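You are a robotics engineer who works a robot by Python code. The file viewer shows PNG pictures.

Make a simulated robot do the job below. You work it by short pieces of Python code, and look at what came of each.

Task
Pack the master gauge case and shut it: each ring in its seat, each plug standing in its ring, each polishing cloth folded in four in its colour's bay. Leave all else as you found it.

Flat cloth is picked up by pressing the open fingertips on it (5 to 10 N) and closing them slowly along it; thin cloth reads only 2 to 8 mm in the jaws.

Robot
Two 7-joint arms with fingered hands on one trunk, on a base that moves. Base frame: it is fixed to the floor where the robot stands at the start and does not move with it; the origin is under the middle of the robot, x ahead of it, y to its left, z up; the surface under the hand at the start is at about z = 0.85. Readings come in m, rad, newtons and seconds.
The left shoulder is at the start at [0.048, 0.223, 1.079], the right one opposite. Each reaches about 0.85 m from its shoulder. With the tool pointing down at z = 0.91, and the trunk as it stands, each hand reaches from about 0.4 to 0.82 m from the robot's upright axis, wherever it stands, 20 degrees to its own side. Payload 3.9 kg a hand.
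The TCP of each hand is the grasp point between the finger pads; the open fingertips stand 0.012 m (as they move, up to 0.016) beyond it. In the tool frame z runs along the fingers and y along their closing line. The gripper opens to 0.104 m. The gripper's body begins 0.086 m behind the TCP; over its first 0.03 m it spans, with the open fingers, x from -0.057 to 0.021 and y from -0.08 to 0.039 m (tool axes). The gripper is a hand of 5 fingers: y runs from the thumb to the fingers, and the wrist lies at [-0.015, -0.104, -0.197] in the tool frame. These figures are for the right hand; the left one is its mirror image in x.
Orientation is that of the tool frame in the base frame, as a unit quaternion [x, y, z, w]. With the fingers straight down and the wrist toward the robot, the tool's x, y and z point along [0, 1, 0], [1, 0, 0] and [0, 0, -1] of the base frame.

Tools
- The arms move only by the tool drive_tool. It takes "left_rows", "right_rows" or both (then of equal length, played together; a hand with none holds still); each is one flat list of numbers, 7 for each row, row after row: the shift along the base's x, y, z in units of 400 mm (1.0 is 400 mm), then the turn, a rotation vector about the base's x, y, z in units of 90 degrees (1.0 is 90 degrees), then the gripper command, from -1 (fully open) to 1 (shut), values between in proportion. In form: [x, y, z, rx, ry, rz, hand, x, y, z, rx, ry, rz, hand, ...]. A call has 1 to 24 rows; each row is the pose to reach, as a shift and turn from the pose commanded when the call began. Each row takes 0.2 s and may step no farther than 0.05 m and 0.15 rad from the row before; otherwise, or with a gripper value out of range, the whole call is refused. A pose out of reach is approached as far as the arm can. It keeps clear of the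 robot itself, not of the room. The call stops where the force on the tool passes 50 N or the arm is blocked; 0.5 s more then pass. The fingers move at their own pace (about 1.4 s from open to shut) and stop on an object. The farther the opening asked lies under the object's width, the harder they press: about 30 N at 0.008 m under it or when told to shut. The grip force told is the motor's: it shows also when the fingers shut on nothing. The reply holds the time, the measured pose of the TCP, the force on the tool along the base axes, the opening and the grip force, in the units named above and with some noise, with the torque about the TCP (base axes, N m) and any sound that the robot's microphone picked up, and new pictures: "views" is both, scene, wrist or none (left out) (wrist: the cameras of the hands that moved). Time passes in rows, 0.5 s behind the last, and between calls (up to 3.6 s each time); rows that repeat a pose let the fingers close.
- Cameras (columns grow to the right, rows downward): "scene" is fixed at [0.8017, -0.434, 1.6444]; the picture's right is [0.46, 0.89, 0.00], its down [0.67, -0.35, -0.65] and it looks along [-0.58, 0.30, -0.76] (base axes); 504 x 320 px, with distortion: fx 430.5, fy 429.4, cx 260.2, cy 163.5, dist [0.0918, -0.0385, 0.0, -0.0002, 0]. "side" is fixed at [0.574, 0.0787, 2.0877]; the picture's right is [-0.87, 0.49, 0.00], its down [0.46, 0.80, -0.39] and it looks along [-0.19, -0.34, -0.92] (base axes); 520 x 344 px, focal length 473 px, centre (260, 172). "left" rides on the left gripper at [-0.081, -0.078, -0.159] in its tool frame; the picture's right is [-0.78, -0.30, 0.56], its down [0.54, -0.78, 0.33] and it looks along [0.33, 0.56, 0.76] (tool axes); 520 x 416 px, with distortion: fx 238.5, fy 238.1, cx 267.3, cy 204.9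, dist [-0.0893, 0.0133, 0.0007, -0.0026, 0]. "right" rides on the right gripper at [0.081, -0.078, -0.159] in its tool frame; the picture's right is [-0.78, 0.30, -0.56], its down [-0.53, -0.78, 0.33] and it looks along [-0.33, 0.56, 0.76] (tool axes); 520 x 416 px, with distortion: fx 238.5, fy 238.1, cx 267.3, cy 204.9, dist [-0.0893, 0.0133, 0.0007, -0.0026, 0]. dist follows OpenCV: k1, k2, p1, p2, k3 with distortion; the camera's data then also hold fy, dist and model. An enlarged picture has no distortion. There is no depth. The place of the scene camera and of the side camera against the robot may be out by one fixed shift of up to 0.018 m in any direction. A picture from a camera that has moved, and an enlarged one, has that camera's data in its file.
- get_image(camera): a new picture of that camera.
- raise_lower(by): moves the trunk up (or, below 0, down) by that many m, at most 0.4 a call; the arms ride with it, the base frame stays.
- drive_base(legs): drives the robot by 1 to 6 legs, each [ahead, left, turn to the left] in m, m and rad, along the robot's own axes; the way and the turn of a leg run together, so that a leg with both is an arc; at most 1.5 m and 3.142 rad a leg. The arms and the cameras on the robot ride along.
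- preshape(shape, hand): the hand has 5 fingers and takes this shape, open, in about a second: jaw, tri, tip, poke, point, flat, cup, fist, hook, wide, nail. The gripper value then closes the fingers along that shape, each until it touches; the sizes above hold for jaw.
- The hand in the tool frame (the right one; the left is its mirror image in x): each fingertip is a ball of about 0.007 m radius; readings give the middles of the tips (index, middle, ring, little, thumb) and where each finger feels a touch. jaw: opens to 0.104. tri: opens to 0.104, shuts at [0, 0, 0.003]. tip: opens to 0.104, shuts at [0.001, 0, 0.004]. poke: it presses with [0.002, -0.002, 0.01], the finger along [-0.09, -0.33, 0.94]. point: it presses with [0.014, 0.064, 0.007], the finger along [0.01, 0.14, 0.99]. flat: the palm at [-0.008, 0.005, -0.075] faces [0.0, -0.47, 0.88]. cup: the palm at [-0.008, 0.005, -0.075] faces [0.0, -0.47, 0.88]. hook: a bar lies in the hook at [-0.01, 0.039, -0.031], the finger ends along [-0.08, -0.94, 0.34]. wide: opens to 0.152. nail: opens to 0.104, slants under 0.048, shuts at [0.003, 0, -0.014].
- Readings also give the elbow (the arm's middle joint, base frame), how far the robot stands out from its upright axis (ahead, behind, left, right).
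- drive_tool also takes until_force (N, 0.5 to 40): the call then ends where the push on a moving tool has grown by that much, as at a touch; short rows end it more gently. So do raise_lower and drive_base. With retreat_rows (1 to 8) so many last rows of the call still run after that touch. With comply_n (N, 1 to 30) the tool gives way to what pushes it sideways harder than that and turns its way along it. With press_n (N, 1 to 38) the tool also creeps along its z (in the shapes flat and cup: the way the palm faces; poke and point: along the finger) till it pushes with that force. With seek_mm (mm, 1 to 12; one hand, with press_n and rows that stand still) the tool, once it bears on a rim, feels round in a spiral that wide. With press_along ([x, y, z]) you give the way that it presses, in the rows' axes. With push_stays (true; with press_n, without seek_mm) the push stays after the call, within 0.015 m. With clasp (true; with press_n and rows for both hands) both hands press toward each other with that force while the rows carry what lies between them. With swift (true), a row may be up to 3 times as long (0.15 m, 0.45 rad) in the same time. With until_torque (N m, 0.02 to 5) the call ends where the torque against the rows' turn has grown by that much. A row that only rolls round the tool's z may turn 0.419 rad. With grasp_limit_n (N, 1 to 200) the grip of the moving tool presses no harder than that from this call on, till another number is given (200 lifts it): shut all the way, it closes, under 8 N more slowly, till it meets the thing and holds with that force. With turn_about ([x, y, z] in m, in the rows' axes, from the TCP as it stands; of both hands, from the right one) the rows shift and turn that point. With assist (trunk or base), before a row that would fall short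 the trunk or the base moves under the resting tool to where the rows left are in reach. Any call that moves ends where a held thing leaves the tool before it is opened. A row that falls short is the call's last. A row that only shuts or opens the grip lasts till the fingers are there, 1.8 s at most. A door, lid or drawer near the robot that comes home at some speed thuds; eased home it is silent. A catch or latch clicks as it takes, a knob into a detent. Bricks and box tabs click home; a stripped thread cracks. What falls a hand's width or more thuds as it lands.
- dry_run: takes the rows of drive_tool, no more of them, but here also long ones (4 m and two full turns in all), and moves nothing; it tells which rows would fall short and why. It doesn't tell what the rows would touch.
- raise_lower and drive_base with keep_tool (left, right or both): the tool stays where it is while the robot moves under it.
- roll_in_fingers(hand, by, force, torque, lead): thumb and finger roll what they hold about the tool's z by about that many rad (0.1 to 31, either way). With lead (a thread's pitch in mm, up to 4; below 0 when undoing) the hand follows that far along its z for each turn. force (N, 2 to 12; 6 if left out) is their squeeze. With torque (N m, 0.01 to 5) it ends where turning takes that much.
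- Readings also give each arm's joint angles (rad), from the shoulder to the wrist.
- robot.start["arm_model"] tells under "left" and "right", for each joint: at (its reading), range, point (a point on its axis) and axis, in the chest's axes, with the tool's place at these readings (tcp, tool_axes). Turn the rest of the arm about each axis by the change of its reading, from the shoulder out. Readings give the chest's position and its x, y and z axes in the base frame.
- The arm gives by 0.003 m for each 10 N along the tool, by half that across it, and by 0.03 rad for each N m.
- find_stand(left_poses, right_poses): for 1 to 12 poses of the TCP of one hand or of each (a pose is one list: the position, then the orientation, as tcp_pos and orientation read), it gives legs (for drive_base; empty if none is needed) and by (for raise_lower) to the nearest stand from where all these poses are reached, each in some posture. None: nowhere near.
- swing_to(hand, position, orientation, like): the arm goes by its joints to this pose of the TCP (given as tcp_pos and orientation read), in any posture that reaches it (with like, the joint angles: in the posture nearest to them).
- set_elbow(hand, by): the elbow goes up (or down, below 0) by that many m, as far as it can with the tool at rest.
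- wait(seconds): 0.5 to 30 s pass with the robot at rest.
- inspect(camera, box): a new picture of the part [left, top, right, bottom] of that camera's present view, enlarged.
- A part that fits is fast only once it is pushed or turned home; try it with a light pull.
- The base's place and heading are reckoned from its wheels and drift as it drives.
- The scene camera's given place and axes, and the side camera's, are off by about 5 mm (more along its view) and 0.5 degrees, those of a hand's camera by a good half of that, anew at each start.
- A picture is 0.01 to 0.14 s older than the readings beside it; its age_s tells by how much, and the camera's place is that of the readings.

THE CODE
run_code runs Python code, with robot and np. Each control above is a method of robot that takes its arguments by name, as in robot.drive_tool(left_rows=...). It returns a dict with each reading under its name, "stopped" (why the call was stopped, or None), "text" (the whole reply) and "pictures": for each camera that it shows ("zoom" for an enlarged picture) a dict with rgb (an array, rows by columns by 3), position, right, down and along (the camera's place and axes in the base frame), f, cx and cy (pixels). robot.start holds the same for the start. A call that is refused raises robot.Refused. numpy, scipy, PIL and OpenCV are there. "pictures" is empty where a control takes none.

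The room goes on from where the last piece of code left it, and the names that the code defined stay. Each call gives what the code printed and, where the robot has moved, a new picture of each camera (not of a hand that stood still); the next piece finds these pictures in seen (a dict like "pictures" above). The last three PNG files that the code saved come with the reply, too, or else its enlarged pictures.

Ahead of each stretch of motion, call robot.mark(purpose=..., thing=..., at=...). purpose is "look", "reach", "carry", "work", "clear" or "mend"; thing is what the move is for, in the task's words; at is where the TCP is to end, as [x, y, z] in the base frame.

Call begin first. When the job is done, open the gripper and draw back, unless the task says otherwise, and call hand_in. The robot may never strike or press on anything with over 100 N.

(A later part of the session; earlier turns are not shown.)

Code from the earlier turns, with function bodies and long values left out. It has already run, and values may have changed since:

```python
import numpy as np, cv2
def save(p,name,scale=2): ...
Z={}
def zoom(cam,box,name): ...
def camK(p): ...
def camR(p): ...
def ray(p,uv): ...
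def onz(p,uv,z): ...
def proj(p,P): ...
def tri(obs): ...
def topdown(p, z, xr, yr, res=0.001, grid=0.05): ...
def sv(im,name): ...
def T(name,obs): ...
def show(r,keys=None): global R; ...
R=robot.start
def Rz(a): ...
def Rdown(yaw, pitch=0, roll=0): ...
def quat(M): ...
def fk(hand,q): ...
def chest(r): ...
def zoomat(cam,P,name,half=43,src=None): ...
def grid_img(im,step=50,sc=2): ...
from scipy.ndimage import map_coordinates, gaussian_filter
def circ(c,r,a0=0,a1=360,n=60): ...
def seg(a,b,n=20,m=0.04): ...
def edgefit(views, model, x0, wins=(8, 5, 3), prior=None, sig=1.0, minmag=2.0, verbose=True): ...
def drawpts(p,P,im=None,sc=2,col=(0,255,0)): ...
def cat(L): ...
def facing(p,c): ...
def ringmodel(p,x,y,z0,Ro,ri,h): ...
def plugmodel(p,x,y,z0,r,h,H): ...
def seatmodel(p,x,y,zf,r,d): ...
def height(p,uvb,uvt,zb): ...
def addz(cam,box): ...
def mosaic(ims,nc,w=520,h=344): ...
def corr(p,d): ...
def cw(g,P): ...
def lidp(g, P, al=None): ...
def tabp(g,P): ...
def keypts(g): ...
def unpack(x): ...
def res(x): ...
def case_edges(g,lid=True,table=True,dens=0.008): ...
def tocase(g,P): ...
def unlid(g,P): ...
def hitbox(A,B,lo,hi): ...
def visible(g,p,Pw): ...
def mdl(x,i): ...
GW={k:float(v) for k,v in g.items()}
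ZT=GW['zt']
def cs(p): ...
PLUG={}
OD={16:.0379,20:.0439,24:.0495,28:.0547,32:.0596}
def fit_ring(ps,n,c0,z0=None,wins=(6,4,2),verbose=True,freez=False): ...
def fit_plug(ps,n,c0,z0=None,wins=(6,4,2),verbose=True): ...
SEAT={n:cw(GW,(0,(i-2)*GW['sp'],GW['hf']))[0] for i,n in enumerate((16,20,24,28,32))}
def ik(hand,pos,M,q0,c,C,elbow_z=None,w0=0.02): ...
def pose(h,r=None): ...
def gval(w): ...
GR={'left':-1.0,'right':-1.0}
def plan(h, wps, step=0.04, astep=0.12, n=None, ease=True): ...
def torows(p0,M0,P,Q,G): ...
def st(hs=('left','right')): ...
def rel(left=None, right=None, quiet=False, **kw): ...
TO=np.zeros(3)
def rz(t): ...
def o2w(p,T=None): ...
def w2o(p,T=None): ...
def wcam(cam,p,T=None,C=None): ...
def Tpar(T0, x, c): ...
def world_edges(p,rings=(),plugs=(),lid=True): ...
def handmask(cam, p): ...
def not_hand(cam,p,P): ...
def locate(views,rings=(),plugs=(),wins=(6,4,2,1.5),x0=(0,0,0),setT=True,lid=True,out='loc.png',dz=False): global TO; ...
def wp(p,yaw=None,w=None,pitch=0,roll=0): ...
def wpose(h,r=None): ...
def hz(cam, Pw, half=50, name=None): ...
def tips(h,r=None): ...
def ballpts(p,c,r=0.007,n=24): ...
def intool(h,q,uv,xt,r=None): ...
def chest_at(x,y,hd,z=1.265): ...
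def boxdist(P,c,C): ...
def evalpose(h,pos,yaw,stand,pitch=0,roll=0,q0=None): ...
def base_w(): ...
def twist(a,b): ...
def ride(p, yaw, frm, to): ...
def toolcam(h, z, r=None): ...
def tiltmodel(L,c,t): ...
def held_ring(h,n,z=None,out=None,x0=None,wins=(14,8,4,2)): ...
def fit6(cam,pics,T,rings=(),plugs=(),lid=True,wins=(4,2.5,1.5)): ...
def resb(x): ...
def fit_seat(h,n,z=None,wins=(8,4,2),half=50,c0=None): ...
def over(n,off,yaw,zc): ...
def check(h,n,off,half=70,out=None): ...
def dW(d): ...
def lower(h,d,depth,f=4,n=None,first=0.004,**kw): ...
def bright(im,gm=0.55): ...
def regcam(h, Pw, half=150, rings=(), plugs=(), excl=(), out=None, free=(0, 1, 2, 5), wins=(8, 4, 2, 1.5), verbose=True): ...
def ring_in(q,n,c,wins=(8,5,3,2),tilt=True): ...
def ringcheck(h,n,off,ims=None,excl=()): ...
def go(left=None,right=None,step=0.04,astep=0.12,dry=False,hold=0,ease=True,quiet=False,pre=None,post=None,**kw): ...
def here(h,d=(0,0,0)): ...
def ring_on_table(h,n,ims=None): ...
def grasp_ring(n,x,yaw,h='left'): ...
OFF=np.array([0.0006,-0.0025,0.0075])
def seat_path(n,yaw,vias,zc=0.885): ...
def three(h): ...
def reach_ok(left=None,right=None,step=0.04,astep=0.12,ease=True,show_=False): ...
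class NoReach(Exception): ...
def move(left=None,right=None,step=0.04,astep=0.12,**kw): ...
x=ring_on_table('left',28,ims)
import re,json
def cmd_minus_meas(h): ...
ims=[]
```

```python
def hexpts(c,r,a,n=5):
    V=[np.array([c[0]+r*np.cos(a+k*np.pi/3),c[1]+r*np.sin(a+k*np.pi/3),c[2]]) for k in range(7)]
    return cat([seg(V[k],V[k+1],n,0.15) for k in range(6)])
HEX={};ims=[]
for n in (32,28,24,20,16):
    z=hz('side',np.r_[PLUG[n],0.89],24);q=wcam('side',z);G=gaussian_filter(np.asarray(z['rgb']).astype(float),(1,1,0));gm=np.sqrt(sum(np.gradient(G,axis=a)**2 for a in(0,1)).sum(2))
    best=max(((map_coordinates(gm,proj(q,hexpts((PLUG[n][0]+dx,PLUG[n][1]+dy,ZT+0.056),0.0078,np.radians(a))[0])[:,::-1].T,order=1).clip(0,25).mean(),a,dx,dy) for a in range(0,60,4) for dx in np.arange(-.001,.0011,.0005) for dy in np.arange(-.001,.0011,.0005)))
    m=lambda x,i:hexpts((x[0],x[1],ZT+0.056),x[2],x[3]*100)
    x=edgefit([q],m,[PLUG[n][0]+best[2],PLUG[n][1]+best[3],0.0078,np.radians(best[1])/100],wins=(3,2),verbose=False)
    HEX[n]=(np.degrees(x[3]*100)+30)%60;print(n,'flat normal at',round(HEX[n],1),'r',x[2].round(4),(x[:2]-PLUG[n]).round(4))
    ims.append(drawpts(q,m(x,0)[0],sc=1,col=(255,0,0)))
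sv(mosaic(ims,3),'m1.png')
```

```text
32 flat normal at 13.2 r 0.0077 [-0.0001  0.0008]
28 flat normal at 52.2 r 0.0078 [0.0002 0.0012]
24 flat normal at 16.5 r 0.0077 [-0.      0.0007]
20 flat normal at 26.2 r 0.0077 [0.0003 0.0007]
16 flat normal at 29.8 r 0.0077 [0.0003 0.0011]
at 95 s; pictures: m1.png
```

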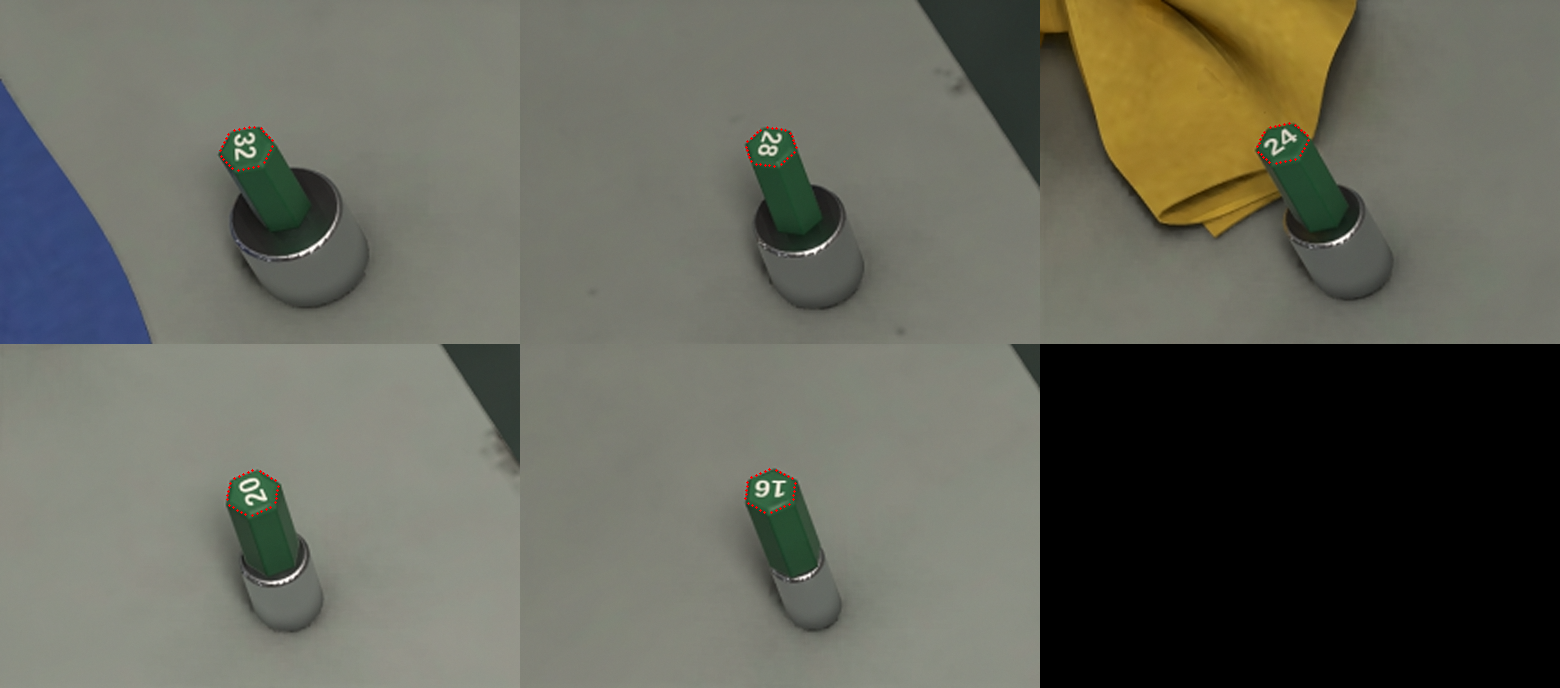

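```python
robot.mark(purpose='reach',thing='plug 32',at=w2o(np.r_[PLUG[32],0.899]).tolist())
POFF=np.array([0.0005,-0.0015,0])
def plug_tcp(xy,yaw,z): return np.r_[xy[:2],z]-Rdown(yaw)@POFF
L=[wp(here('left',(0,0,0.033)),100,0.057),wp([0.75,-0.32,0.925],112,0.05),wp([0.685,-0.50,0.925],130,0.045),wp([0.625,-0.62,0.928],152,0.04),wp([0.605,-0.80,0.935],182,0.04),wp(plug_tcp(PLUG[32],193,0.926),193,0.04)]
move(L,step=0.044,pre={'left':gval(0.057)})
def plug_fullmodel(q,n,x,hexa=None):
    # x: base centre (3), tilt (2, /10)
    a=facing(q,x[:2]);b=np.array(x[:3]);r=n/2000
    L=[circ(b+[0,0,0.0008],r,a-80,a+80,30),circ(b+[0,0,0.0212],r,a+85,a+125,8),circ(b+[0,0,0.0212],r,a-125,a-85,8)]
    for s in(-1,1):
        e=r*np.array([np.cos(np.radians(a+s*86)),np.sin(np.radians(a+s*86)),0]);L.append(seg(b+e+[0,0,.002],b+e+[0,0,.02],8))
    if hexa is not None:L.append(hexpts(b+[0,0,0.055],0.0077,np.radians(hexa-30)))
    return tiltmodel(cat(L),b,np.array(x[3:5])*10)
def plug_on_table(h,n,ims=None):
    z=hz(h,np.r_[PLUG[n],0.875],52);q=wcam(h,z)
    m=lambda x,i:plug_fullmodel(q,n,np.r_[x[:2],x[2],0,0],HEX[n])
    x=edgefit([q],m,np.r_[PLUG[n],ZT],wins=(14,9,5,3,2),prior=[.003,.003,.0005]);print('plug',n,'seen minus known',(x-np.r_[PLUG[n],ZT]).round(4))
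    if ims is not None: ims.append(drawpts(q,m(x,0)[0],sc=1,col=(255,0,0)))
    return x
ims=[];x=plug_on_table('left',32,ims);ims.append(hz('right',(SEAT[28]+SEAT[32])/2,70)['rgb']);sv(mosaic(ims,2,h=417),'m1.png')
print(wpose('left')[0],R['left_fingertips'])
```

```text
left tcp [ 0.6494 -0.9008  0.9251] yaw -168.9 z [ 0.007  0.005 -1.   ] F [-0.2, 0.1, -0.6] w 0.0399 grip 0.2 elbow [0.9355, -0.9645, 1.3556] q [0.944, 2.133, -1.85, 1.991, 0.394, -0.412, 1.71]
left joints allow a turn about the tool's z of: [6.283, -2.269] | robot x, y, heading: [1.155, -0.4928, 2.471] | chest position: [1.179, -0.5109, 1.2653]
fit n=91 med=0.72 inl=0.66 [ 0.6218 -0.8971  0.8515]
plug 32 seen minus known [0.001  0.0038 0.0017]
[ 0.61894129 -0.90380982  0.9251    ] [[-0.0088, 0.0272, 0.004], [0.0088, 0.027, 0.0035], [0.025, -0.0068, -0.055], [0.0371, -0.0082, -0.0615], [0.0003, -0.0284, 0.0027]]
at 104 s; pictures: scene, left, side, m1.png
```

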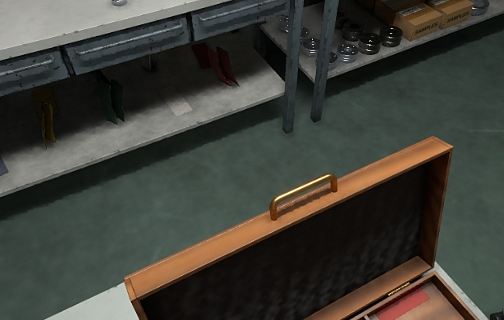

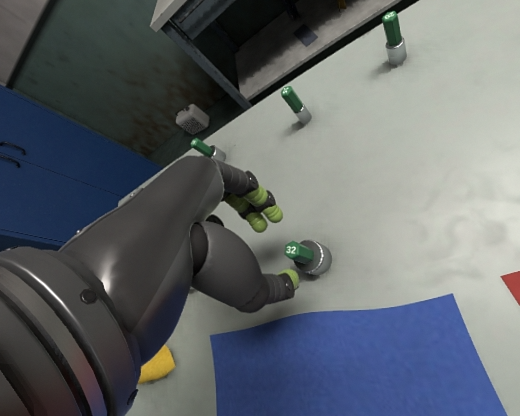

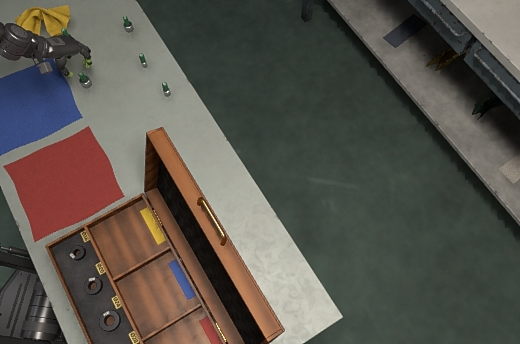

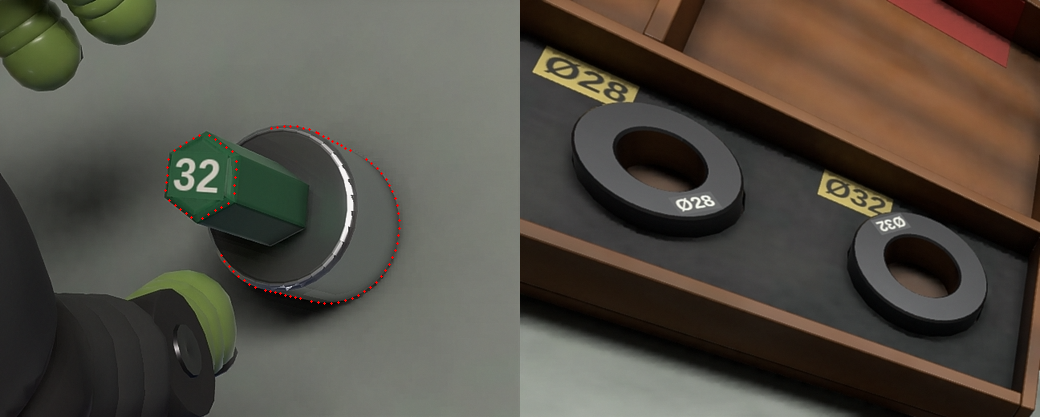

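```python
def grasp_plug(n,xy,yaw,h='left',f=12,z=0.899):
    t=plug_tcp(xy,yaw,z);go(**{h:[wp(t+[0,0,0.012],yaw),wp(t,yaw)]},step=0.012,hold=1,post={h:1.0},grasp_limit_n=f)
    print(R[h+'_fingertips'],wpose(h)[0].round(4))
grasp_plug(32,x[:2]+[-0.0003,-0.0005],193)
z=hz('left',np.r_[x[:2],0.88],52);sv(bright(z['rgb'],0.7),'m1.png')
```

```text
left tcp [ 0.6497 -0.8925  0.8986] yaw -169.0 z [-0.001 -0.002 -1.   ] F [-1.1, -0.1, 0.7] w 0.0065 grip 8.3 elbow [0.9292, -0.9689, 1.33] q [1.056, 2.079, -1.967, 1.974, 0.293, -0.466, 1.772]
left_mean force: [-0.09, -0.03, -0.17] | left_touch: [[-0.0044, 0.0017, 0.0033], [0.0084, 0.0047, 0.0034], -, -, [-0.0002, -0.0067, 0.0031]] | right_mean force: [-0.08, -0.11, 0.07] | left joints allow a turn about the tool's z of: [6.283, -2.269] | robot x, y, heading: [1.155, -0.4928, 2.471] | chest position: [1.1789, -0.5108, 1.2653]
[[-0.0079, 0.0051, 0.003], [0.0096, 0.01, 0.0041], [0.0253, -0.0079, -0.0571], [0.0358, -0.0081, -0.063], [-0.0012, -0.0119, 0.004]] [ 0.619  -0.8955  0.8986]
at 107 s; pictures: scene, left, side, m1.png
```

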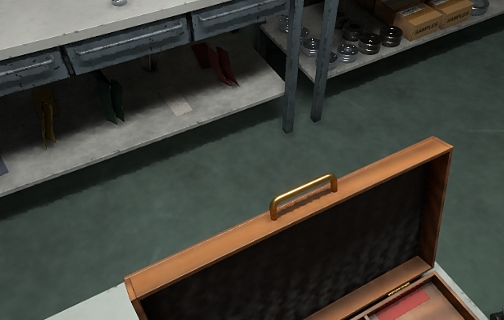

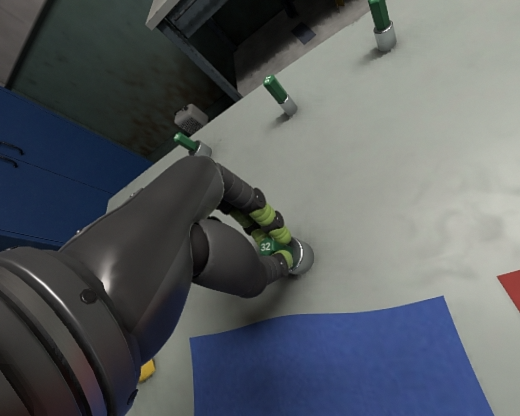

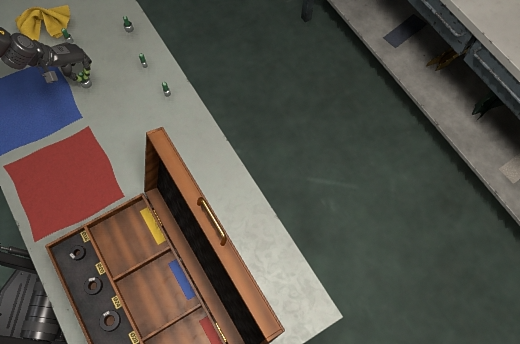

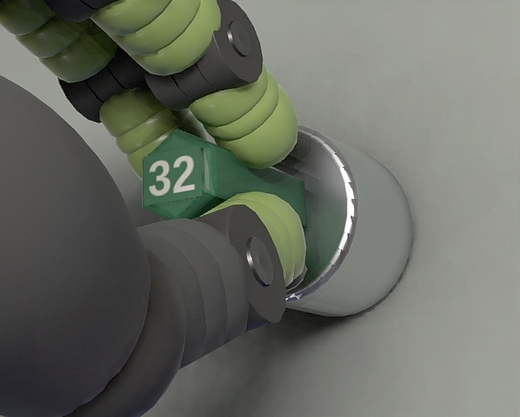

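```python
robot.mark(purpose='carry',thing='plug 32',at=w2o(SEAT[32]+[0,0,0.045]).tolist())
def plug_in(q,n,b0,hexa,wins=(12,8,4,2),tilt0=(0,0),pz=0.001):
    def m(x,i):
        P,Tn=plug_fullmodel(q,n,x[:5],x[5]*1000)
        return P,Tn
    x=edgefit([q],m,np.r_[b0,np.radians(tilt0)/10,hexa/1000],wins=wins,prior=[.003,.003,pz,.004,.004,.01],minmag=1.5)
    return x[:3],np.degrees(x[3:5]*10),x[5]*1000,drawpts(q,m(x,0)[0],sc=1,col=(255,0,0))
def held_plug(h,n,off,ims=None,f=None):
    p,M=wpose(h);b=p+M@off;z=hz(h,b+[0,0,0.025],52);q=wcam(h,z);q2=q if f is None else f(z)
    hexa=np.degrees(np.arctan2(M[1,1],M[0,1]))
    b,t,a,im=plug_in(q2,n,b+q2['position']-q['position'],hexa)
    if ims is not None:ims.append(im)
    o=(b-(q2['position']-q['position'])-p)@M;print('plug base in tool',o.round(4),'tilt',t.round(1),'hex',round(a-hexa,1),'in cam',(camR(q2)@(b-q2['position'])).round(4))
    return b,t,o
ims=[];b,t,PO=held_plug('left',32,np.array([0.002,-0.002,0.0487]),ims)
move([wp(here('left',(0,0,0.045)),193)],step=0.02)
b,t,PO=held_plug('left',32,PO,ims);sv(np.hstack(ims),'m1.png')
```

```text
fit n=75 med=0.63 inl=0.68 [ 6.203e-01 -8.995e-01  8.441e-01  3.000e-03 -2.000e-04 -1.702e-01]
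plug base in tool [ 0.0041 -0.0005  0.0545] tilt [ 1.7 -0.1] hex -3.0 in cam [0.0321 0.0525 0.2323]
left tcp [ 0.6482 -0.8914  0.9442] yaw -168.4 z [-0.001 -0.002 -1.   ] F [-1.0, 0.9, -1.6] w 0.0047 grip 12.0 elbow [0.9387, -0.9618, 1.3669] q [0.901, 2.166, -1.773, 2.049, 0.452, -0.45, 1.682]
left_touch: [[-0.0035, 0.0015, 0.0031], [0.0077, 0.0058, 0.005], -, -, [0.0001, -0.0057, 0.0032]] | left joints allow a turn about the tool's z of: [6.283, -2.269] | robot x, y, heading: [1.155, -0.4928, 2.471] | chest position: [1.1789, -0.5108, 1.2653]
fit n=76 med=0.32 inl=0.78 [ 0.6211 -0.8976  0.8926 -0.     -0.0049 -0.1711]
plug base in tool [ 0.0038 -0.0029  0.0516] tilt [-0.  -2.8] hex -4.5 in cam [0.0314 0.052  0.2283]
at 108 s; pictures: scene, left, side, m1.png
```

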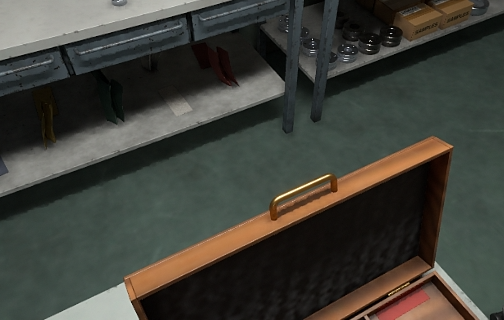

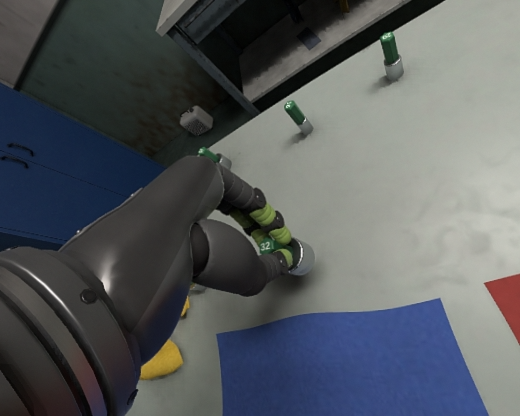

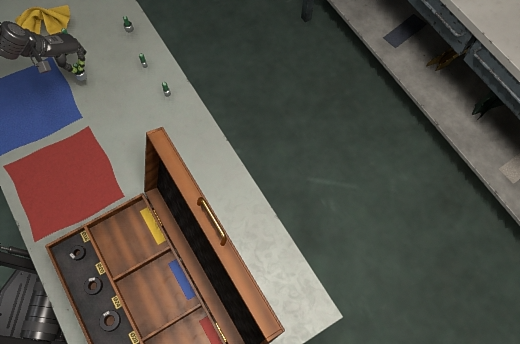

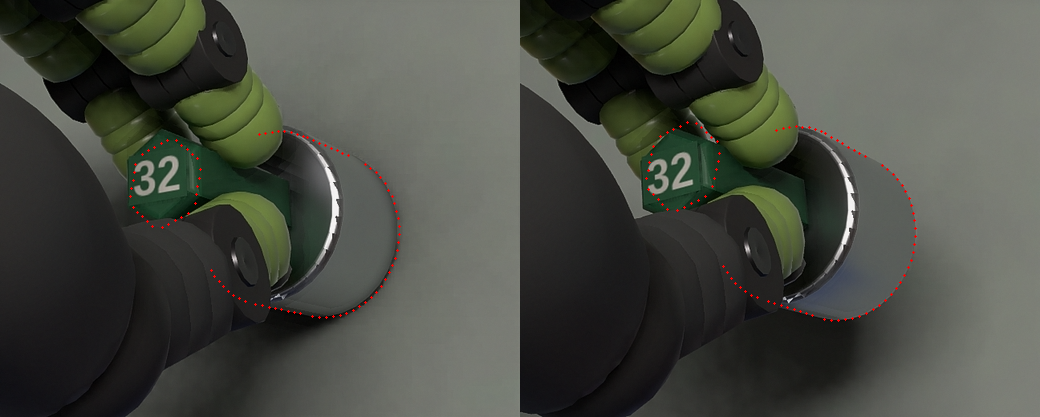

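```python
def label_centre(z,uv0,rad=45):
    im=np.asarray(z['rgb']).astype(float);H,W=im.shape[:2];v,u=np.mgrid[:H,:W]
    green=(im[...,1]>im[...,0]*1.35)&(im[...,1]>im[...,2]*1.1)
    near=np.hypot(u-uv0[0],v-uv0[1])<rad
    gl=np.median(im[...,0][green&near]) if (green&near).any() else 30
    wh=(im[...,0]>gl+55)&(im[...,2]>0.8*im[...,1])&(im[...,0]>0.8*im[...,1])&near
    n,lab,stt,cen=cv2.connectedComponentsWithStats(wh.astype(np.uint8));keep=np.zeros_like(wh)
    for k in range(1,n):
        if stt[k,4]<25:continue
        m=(lab==k).astype(np.uint8);ring=(cv2.dilate(m,np.ones((7,7),np.uint8))>0)&~(cv2.dilate(m,np.ones((3,3),np.uint8))>0)
        if green[ring].mean()>0.55:keep|=m>0
    pts=np.argwhere(keep)[:,::-1].astype(np.float32)
    if len(pts)<20:return None
    return np.array(cv2.minAreaRect(pts)[0])
PH=0.0555;PB=0.022
def plug_body(q,n,x,pb=None,arc=70):
    pb=PB if pb is None else pb
    a=facing(q,x[:2]);b=np.array(x[:3]);r=n/2000
    L=[circ(b+[0,0,0.0008],r,a-80,a+80,40),circ(b+[0,0,pb],r-0.001,a-arc,a+arc,24)]
    for s in(-1,1):
        e=r*np.array([np.cos(np.radians(a+s*86)),np.sin(np.radians(a+s*86)),0]);L.append(seg(b+e+[0,0,.002],b+e+[0,0,.018],10))
    return tiltmodel(cat(L),b,np.array(x[3:5])*10)
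z=hz('left',b+[0,0,0.025],45);q=wcam('left',z);p,M=wpose('left')
uv=label_centre(z,proj(q,p+[0,0,0.007])[0],70);print(uv)
bz=p[2]-0.0482
x=edgefit([q],lambda x,i:plug_body(q,32,np.r_[x[:2],x[2],0,0],x[3]),[b[0]+0.001,b[1]+0.002,bz,0.022],wins=(12,8,4,2),prior=[.003,.003,.0004,.001])
v=ray(q,uv)[0];o=q['position'];t=((x[:2]-o[:2])@v[:2])/(v[:2]@v[:2]);Q=o+t*v;print('top',Q-x[:3],'bz',x[2]-bz)
im=drawpts(q,plug_body(q,32,np.r_[x[:3],0,0],x[3])[0],im=cv2.resize(bright(z['rgb'],.7),None,fx=2,fy=2),col=(255,0,0));cv2.circle(im,tuple((uv*2).astype(int)),3,(255,0,0),-1);sv(im,'m1.png')
```

```text
[147.551651   148.68009949]
fit n=83 med=0.24 inl=0.83 [ 0.6211 -0.8971  0.8938  0.0253]
top [-0.00199387  0.00123981  0.0564436 ] bz -0.0021915421573915905
at 108 s; pictures: m1.png
```

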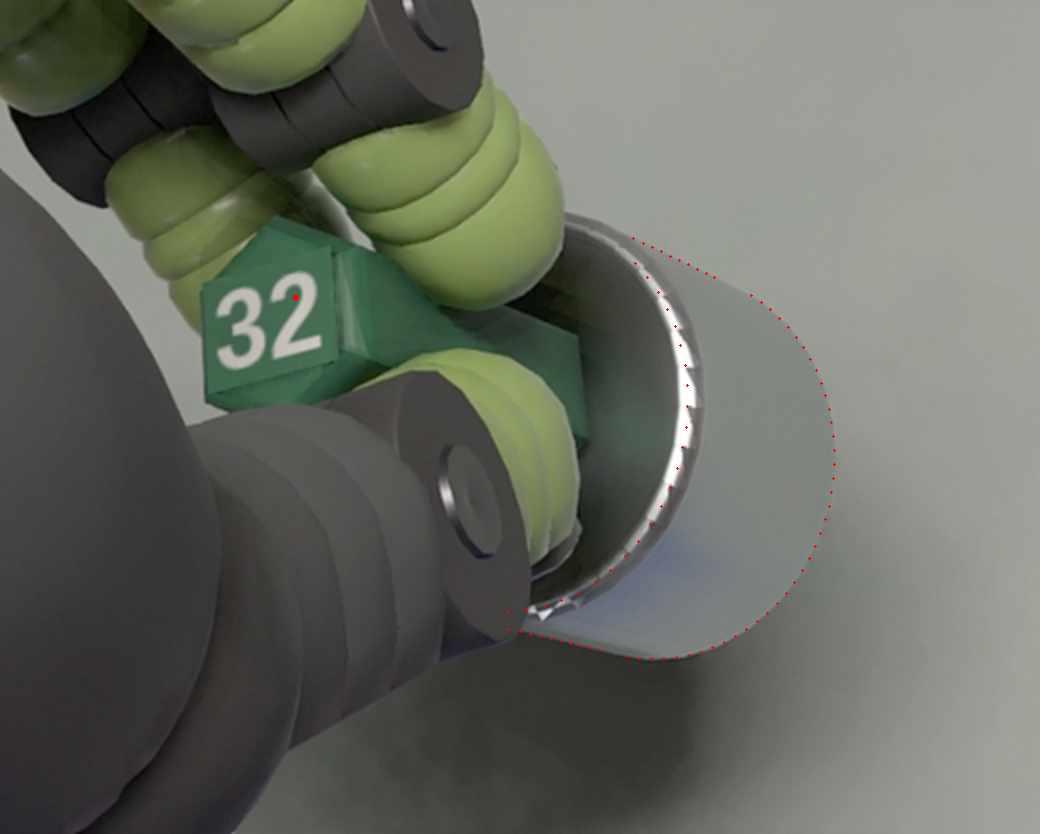

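```python
v=ray(q,(134,160.5))[0];t=((x[:2]-o[:2])@v[:2])/(v[:2]@v[:2]);Q=o+t*v;print('top',Q-x[:3])
PO=(np.r_[x[:2],bz]-p)@M;print(PO)
ZR=GW['zt']+GW['hf']-0.0082   # seat floor
def plug_over(n,PO,yaw,zb): return np.r_[SEAT[n][:2],zb]-Rdown(yaw)@PO
yaw=100
L=[wp([0.605,-0.80,0.946],180),wp([0.62,-0.62,0.946],150),wp([0.68,-0.50,0.946],128),wp([0.745,-0.30,0.946],110),wp([0.81,-0.08,0.944],100),wp(plug_over(32,PO,yaw,0.893),yaw),wp(plug_over(32,PO,yaw,0.882),yaw)]
move(L,step=0.044)
```

```text
top [-0.00020545  0.0001224   0.05844113]
[ 0.00336268 -0.00300563  0.04819969]
left tcp [ 0.8874 -0.0138  0.9288] yaw 98.1 z [-0.002 -0.002 -1.   ] F [0.2, -0.5, -1.7] w 0.0047 grip 11.9 elbow [0.8181, -0.4152, 1.1637] q [1.232, -0.168, -1.52, 1.023, 0.904, -0.916, 0.559]
left_touch: [[-0.0026, 0.0013, 0.0035], [0.0079, 0.0054, 0.0038], -, -, [0.0019, -0.0071, 0.0033]] | left joints allow a turn about the tool's z of: [0.873, -0.698] | robot x, y, heading: [1.155, -0.4928, 2.471] | chest position: [1.1803, -0.5048, 1.265]
at 115 s; pictures: scene, left, side
```

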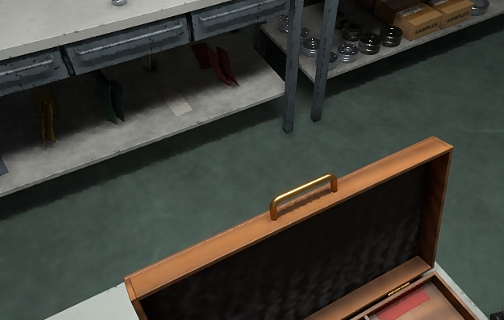

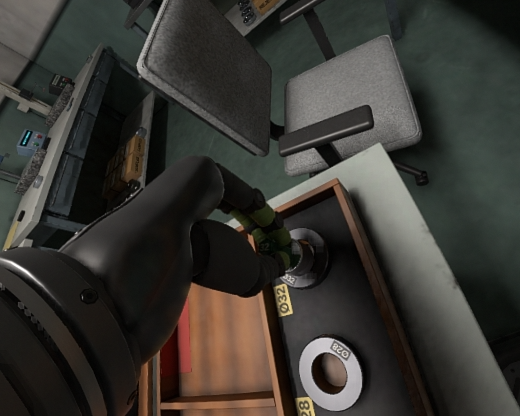

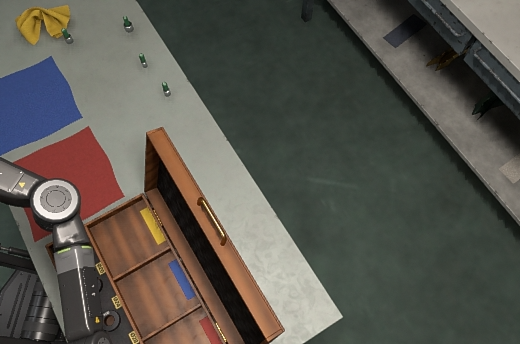

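```python
zl=hz('left',SEAT[32]+[0,0,0.02],45);zr=hz('right',SEAT[32]+[0,0,0.02],44)
p,M=wpose('left');b=p+M@PO;print(b,b-SEAT[32])
ims=[]
for h,z in(('left',zl),('right',zr)):
    q=wcam(h,z);im=cv2.resize(bright(z['rgb'],.7),None,fx=1.5,fy=1.5)
    im=drawpts(q,np.vstack([circ(np.r_[SEAT[32][:2],ZR+.018],OD[32]/2-.001)[0],circ(np.r_[SEAT[32][:2],ZR+.018],.0173)[0]]),im=im,sc=1.5)
    ims.append(drawpts(q,plug_body(q,32,np.r_[b,0,0],0.0253)[0],im=im,sc=1.5,col=(255,0,0)))
sv(np.hstack(ims),'m1.png')
```

```text
[ 0.82547651 -0.01327784  0.88061327] [ 0.00088863 -0.00174998  0.01379118]
at 115 s; pictures: m1.png
```

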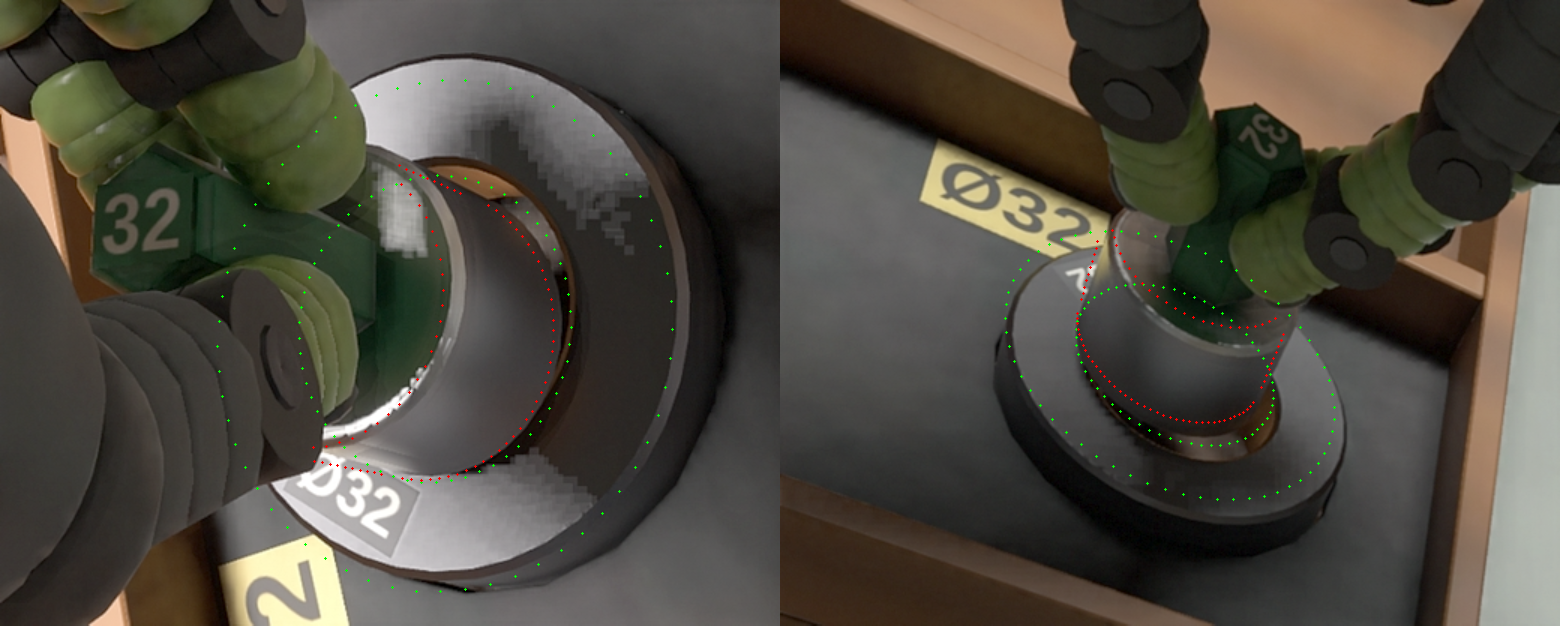

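```python
def hidden_by_plug(q,P,b,n,m=0.002):
    k=np.zeros(len(P),bool)
    for zz_ in np.linspace(b[2],b[2]+0.07,30):
        X=P+(q['position']-P)*((zz_-P[:,2])/(q['position'][2]-P[:,2]))[:,None]
        k|=np.linalg.norm(X[:,:2]-b[:2],axis=1)<(n/2000+m if zz_<b[2]+0.027 else 0.0 if zz_<b[2]+0.036 else 0.024)
    return k
def plugcheck(n,PO,cams=('left','right'),out='m1.png',half=44,h='left'):
    p,M=wpose(h);b=p+M@PO;Zs=[hz(c,SEAT[n]+[0,0,0.02],half) for c in cams];Q=[wcam(c,z) for c,z in zip(cams,Zs)]
    top=np.r_[SEAT[n][:2],ZR+.018];RM=[];sh=[]
    for q in Q:
        a=facing(q,top)
        P,Tn=cat([circ(top,OD[n]/2-.001,n=90),circ(top,n/2000+.00125,n=50)]);k=~hidden_by_plug(q,P,b,n);P,Tn=P[k],Tn[k]
        G=gaussian_filter(np.asarray(q['rgb']).astype(float)**0.6,(1.2,1.2,0));gy,gx=np.gradient(G,axis=0),np.gradient(G,axis=1)
        def score(P,Tn):
            uv=proj(q,P);t=proj(q,P+1e-4*Tn)-uv;t/=np.linalg.norm(t,axis=1,keepdims=True)
            return np.mean(np.sqrt(sum((map_coordinates(gx[...,c],uv[:,::-1].T,order=1)*-t[:,1]+map_coordinates(gy[...,c],uv[:,::-1].T,order=1)*t[:,0])**2 for c in range(3))).clip(0,0.8))
        g_=np.arange(-.006,.0061,.0004);s=max((score(P+[dx,dy,0],Tn),dx,dy) for dx in g_ for dy in g_)
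        x=edgefit([q],lambda x,i:(P+[x[0],x[1],0],Tn),s[1:],wins=(2.5,2),minmag=1.0,verbose=False);sh.append(np.r_[x,0]);RM.append((P+sh[-1],Tn))
    def m(x,i):
        P,Tn=plug_body(Q[i],n,np.r_[top[:2]+x[:2],x[2],0,0]+np.r_[sh[i],0,0],0.0253);k=np.r_[0:40,64:84];return P[k],Tn[k]
    Gs=[]
    for q in Q:
        G=gaussian_filter(np.asarray(q['rgb']).astype(float)**0.6,(1.2,1.2,0));Gs.append((np.gradient(G,axis=1),np.gradient(G,axis=0)))
    def sc(x):
        s=0
        for i,q in enumerate(Q):
            P,Tn=m(x,i);uv=proj(q,P);t=proj(q,P+1e-4*Tn)-uv;t/=np.linalg.norm(t,axis=1,keepdims=True);gx,gy=Gs[i]
            s+=np.mean(np.sqrt(sum((map_coordinates(gx[...,c],uv[:,::-1].T,order=1)*-t[:,1]+map_coordinates(gy[...,c],uv[:,::-1].T,order=1)*t[:,0])**2 for c in range(3))).clip(0,0.6))
        return s
    x0=np.r_[b[:2]-top[:2]-sh[0][:2],b[2]];g_=np.arange(-.003,.0031,.0005)
    x0=max(((sc(x0+[dx,dy,dz]),tuple(x0+[dx,dy,dz])) for dx in g_ for dy in g_ for dz in((-.002,-.001,0,.001,.002) if len(Q)>1 else (0,))))[1]
    x=edgefit(Q,m,x0,wins=(3,2),prior=[.002,.002,.001 if len(Q)>1 else 1e-4],minmag=1.0)
    print('ring shifts',[s[:2].round(4) for s in sh],'plug - ring',x[:2].round(4),'base over ring top',round(x[2]-top[2],4),'by readings',round(b[2]-top[2],4))
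    ims=[]
    for i,q in enumerate(Q):
        im=cv2.resize(bright(q['rgb'],.7),None,fx=1.5,fy=1.5);im=drawpts(q,RM[i][0],im=im,sc=1.5);ims.append(drawpts(q,m(x,i)[0],im=im,sc=1.5,col=(255,0,0)))
    sv(mosaic(ims,len(ims),780,626),out);return x[:2]
d=plugcheck(32,PO);cm=cmd_minus_meas('left');print(cm.round(4))
```

```text
fit n=117 med=0.30 inl=0.88 [ 1.000e-04 -3.200e-03  8.791e-01]
ring shifts [array([0.0013, 0.0021]), array([0.0028, 0.002 ])] plug - ring [ 0.0001 -0.0032] base over ring top 0.0024 by readings 0.004
[0.0007 0.0001 0.001 ]
at 115 s; pictures: scene, side, m1.png
```

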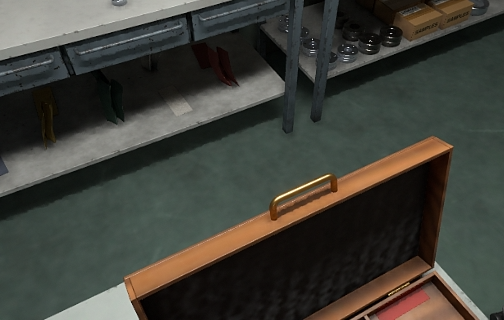

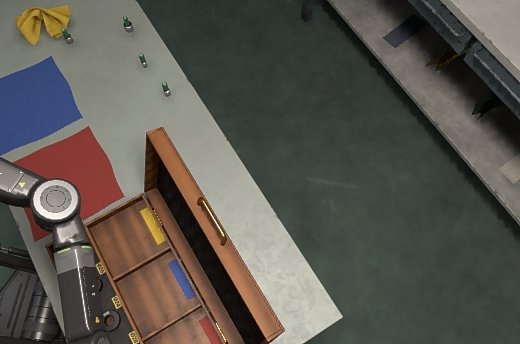

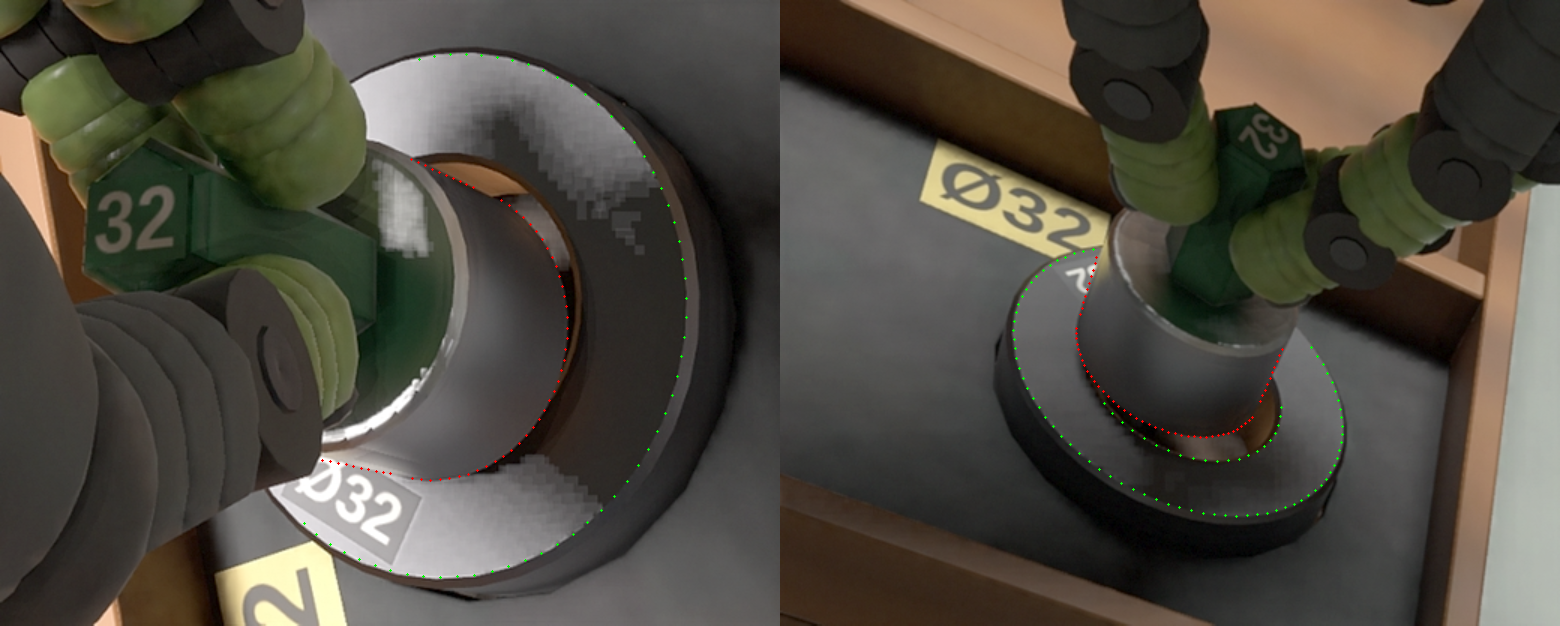

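```python
def insert(d,depth=0.024,f=5,h='left'):
    o=dW([d[0],d[1],0]);n=6
    rel(**{h:[(o[0],o[1],0)]+[(o[0],o[1],-depth*(k+1)/n) for k in range(n)]},until_force=f)
    p,M=wpose(h);print('base over seat floor',round((p+M@PO)[2]-ZR,4),R[h+'_torque'])
insert(-d-np.r_[cm[:2]]*0.8)
sv(np.hstack([bright(hz(c,SEAT[32]+[0,0,0.02],46)['rgb'],.7) for c in('left','right')]),'m1.png')
```

```text
left tcp [ 0.8859 -0.0112  0.9064] yaw 98.1 z [-0.002 -0.002 -1.   ] F [-0.2, -1.3, 1.2] w 0.0057 grip 12.3 elbow [0.8248, -0.4093, 1.1499] q [1.194, -0.19, -1.529, 0.955, 0.888, -0.867, 0.529]
left_touch: [[-0.0051, 0.0012, 0.0035], [0.0067, 0.0063, 0.0041], -, -, [0.0011, -0.0068, 0.0028]] | left joints allow a turn about the tool's z of: [0.698, -0.698] | robot x, y, heading: [1.155, -0.4928, 2.471] | chest position: [1.1806, -0.5053, 1.265]
base over seat floor -0.0004 [-0.01, -0.02, -0.01]
at 117 s; pictures: scene, left, side, m1.png
```

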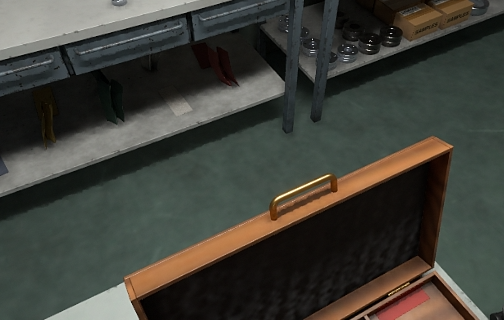

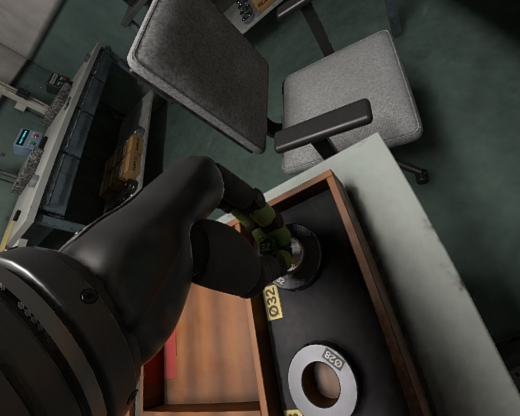

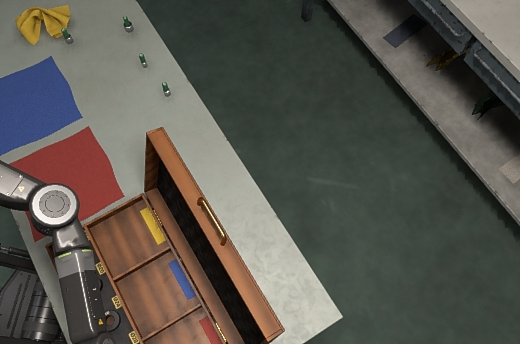

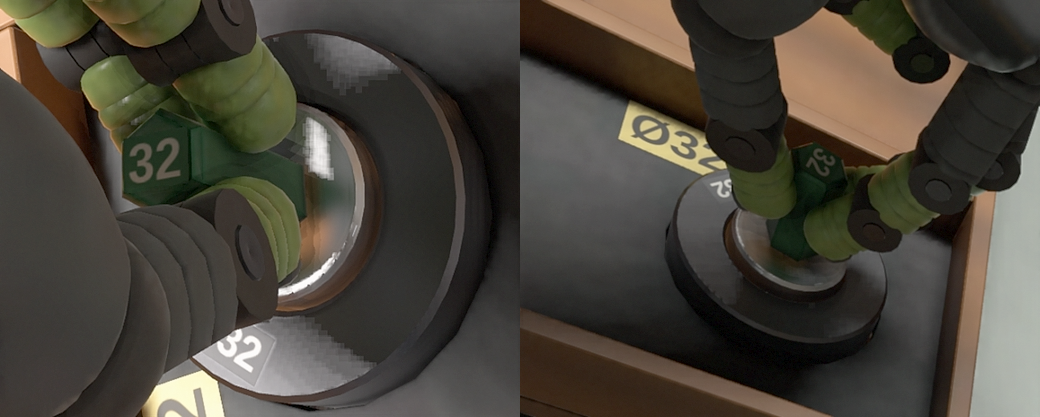

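```python
robot.mark(purpose='reach',thing='plug 28',at=w2o(np.r_[PLUG[28],0.899]).tolist())
POFF=np.array([0.0,-0.0025,0])
BIAS=np.array([0.0008,0.003])
L=[wp(here('left',(0,0,0.028)),100,0.036),wp([0.79,-0.13,0.938],103,0.04),wp([0.74,-0.32,0.935],112),wp([0.68,-0.50,0.93],130),wp([0.61,-0.63,0.932],155),wp([0.50,-0.87,0.937],205),wp(plug_tcp(PLUG[28]+BIAS,232,0.926),232,0.04)]
move(L,step=0.046,astep=0.135,pre={'left':gval(0.034)})
def plug_on_table(h,n,ims=None):
    z=hz(h,np.r_[PLUG[n],0.875],48);q=wcam(h,z);Z['plug%d'%n]=q
    def m(x,i):
        b=np.r_[x[:3]];P,Tn=plug_body(q,n,np.r_[b,0,0],0.0245);k=np.r_[0:40,64:84]
        return cat([(P[k],Tn[k]),hexpts(b+[0,0,x[3]],0.0077,np.radians(HEX[n]-30))])
    G=gaussian_filter(np.asarray(q['rgb']).astype(float)**0.6,(1.5,1.5,0));gy,gx=np.gradient(G,axis=0),np.gradient(G,axis=1)
    def sc(x):
        P,Tn=m(x,0);uv=proj(q,P);t=proj(q,P+1e-4*Tn)-uv;t/=np.linalg.norm(t,axis=1,keepdims=True)
        return np.mean(np.sqrt(sum((map_coordinates(gx[...,c],uv[:,::-1].T,order=1)*-t[:,1]+map_coordinates(gy[...,c],uv[:,::-1].T,order=1)*t[:,0])**2 for c in range(3))).clip(0,0.7))
    g_=np.arange(-.007,.0071,.0005);x0=np.r_[PLUG[n]+BIAS,ZT+0.001,0.056]
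    x0=max(((sc(x0+[dx,dy,0,0]),tuple(x0+[dx,dy,0,0])) for dx in g_ for dy in g_))[1]
    x=edgefit([q],m,x0,wins=(5,3,2),prior=[.003,.003,.0002,.001]);print('plug',n,'seen minus known',(x[:3]-np.r_[PLUG[n],ZT]).round(4),'H',x[3].round(4))
    if ims is not None: ims.append(drawpts(q,m(x,0)[0],sc=1,col=(255,0,0)))
    return x
ims=[];x=plug_on_table('left',28,ims);ims.append(hz('right',SEAT[32]+[0,0,.02],60)['rgb']);sv(mosaic(ims,2,h=417),'m1.png')
print(wpose('left')[0],cmd_minus_meas('left').round(4))
```

```text
left tcp [ 0.4488 -1.0173  0.9265] yaw -130.2 z [-0.001  0.004 -1.   ] F [0.4, 0.8, 0.5] w 0.0385 grip 0.1 elbow [0.7974, -0.91, 1.2591] q [0.941, 1.588, -1.559, 0.951, 1.272, -0.731, 1.25]
left joints allow a turn about the tool's z of: [0.349, -0.698] | robot x, y, heading: [1.155, -0.4928, 2.471] | chest position: [1.1786, -0.511, 1.2662]
fit n=85 med=0.27 inl=0.80 [ 0.4206 -1.0268  0.8507  0.0554]
plug 28 seen minus known [-0.0003  0.0026  0.001 ] H 0.0554
[ 0.42218334 -1.02668748  0.9265    ] [-0.0003 -0.0008 -0.0012]
at 127 s; pictures: scene, left, side, m1.png
```

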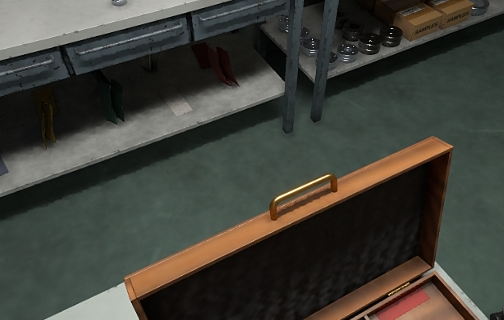

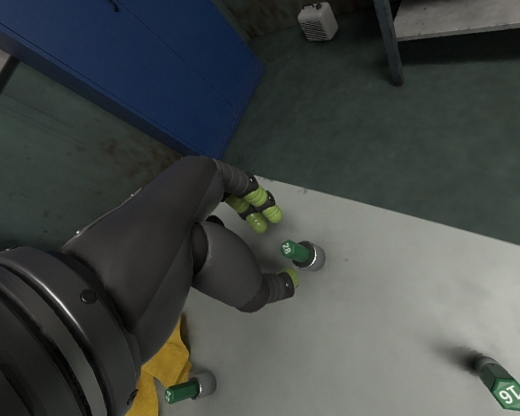

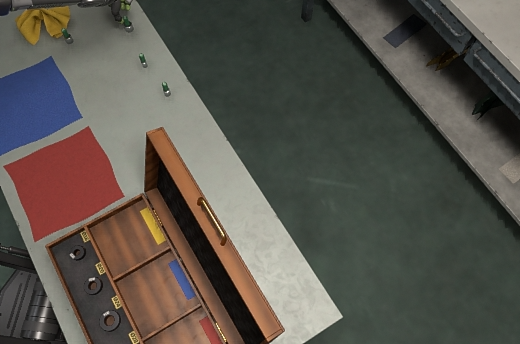

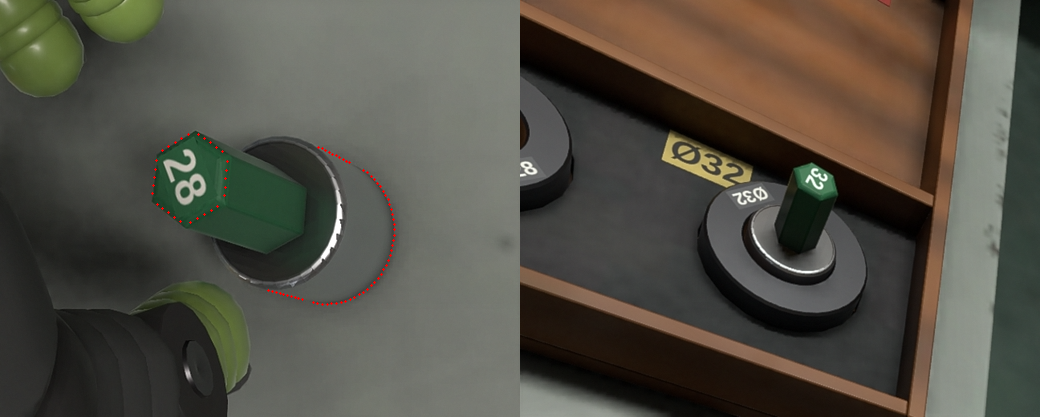

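```python
def grasp_plug(n,xy,yaw,h='left',f=12,z=0.899):
    t=plug_tcp(xy,yaw,z)-cmd_minus_meas(h);go(**{h:[wp(t+[0,0,0.012],yaw),wp(t,yaw)]},step=0.012,hold=1,post={h:1.0},grasp_limit_n=f)
    print(R[h+'_fingertips'],wpose(h)[0].round(4))
    p,M=wpose(h);o=(np.r_[xy[:2],ZT+0.001]-p)@M;print('plug in tool if unmoved',o.round(4));return o
PO=grasp_plug(28,x[:2],232)
z=hz('left',np.r_[x[:2],0.88],48);q=wcam('left',z);sv(drawpts(q,plug_body(q,28,np.r_[x[:3],0,0],0.0245)[0],im=bright(z['rgb'],0.7),sc=1,col=(255,0,0)),'m1.png')
```

```text
left tcp [ 0.446  -1.0201  0.899 ] yaw -129.6 z [-0.007 -0.002 -1.   ] F [0.0, 0.4, 0.5] w 0.0059 grip 8.5 elbow [0.7831, -0.8978, 1.244] q [0.89, 1.52, -1.592, 0.864, 1.309, -0.665, 1.267]
left_mean force: [-0.1, -0.09, 0.16] | left_touch: [[-0.0053, 0.0036, 0.0046], [0.004, 0.0054, 0.0038], -, -, [-0.0007, -0.0078, 0.0029]] | right_mean force: [0.11, 0.07, 0.03] | left joints allow a turn about the tool's z of: [0.349, -0.698] | robot x, y, heading: [1.155, -0.4928, 2.471] | chest position: [1.1787, -0.5108, 1.2662]
[[-0.01, 0.0068, 0.0038], [0.0092, 0.0079, 0.0035], [0.025, -0.007, -0.0572], [0.0363, -0.0076, -0.0633], [-0.0009, -0.0133, 0.0034]] [ 0.4195 -1.0296  0.899 ]
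plug in tool if unmoved [-0.0006 -0.0031  0.0483]
at 129 s; pictures: scene, left, side, m1.png
```

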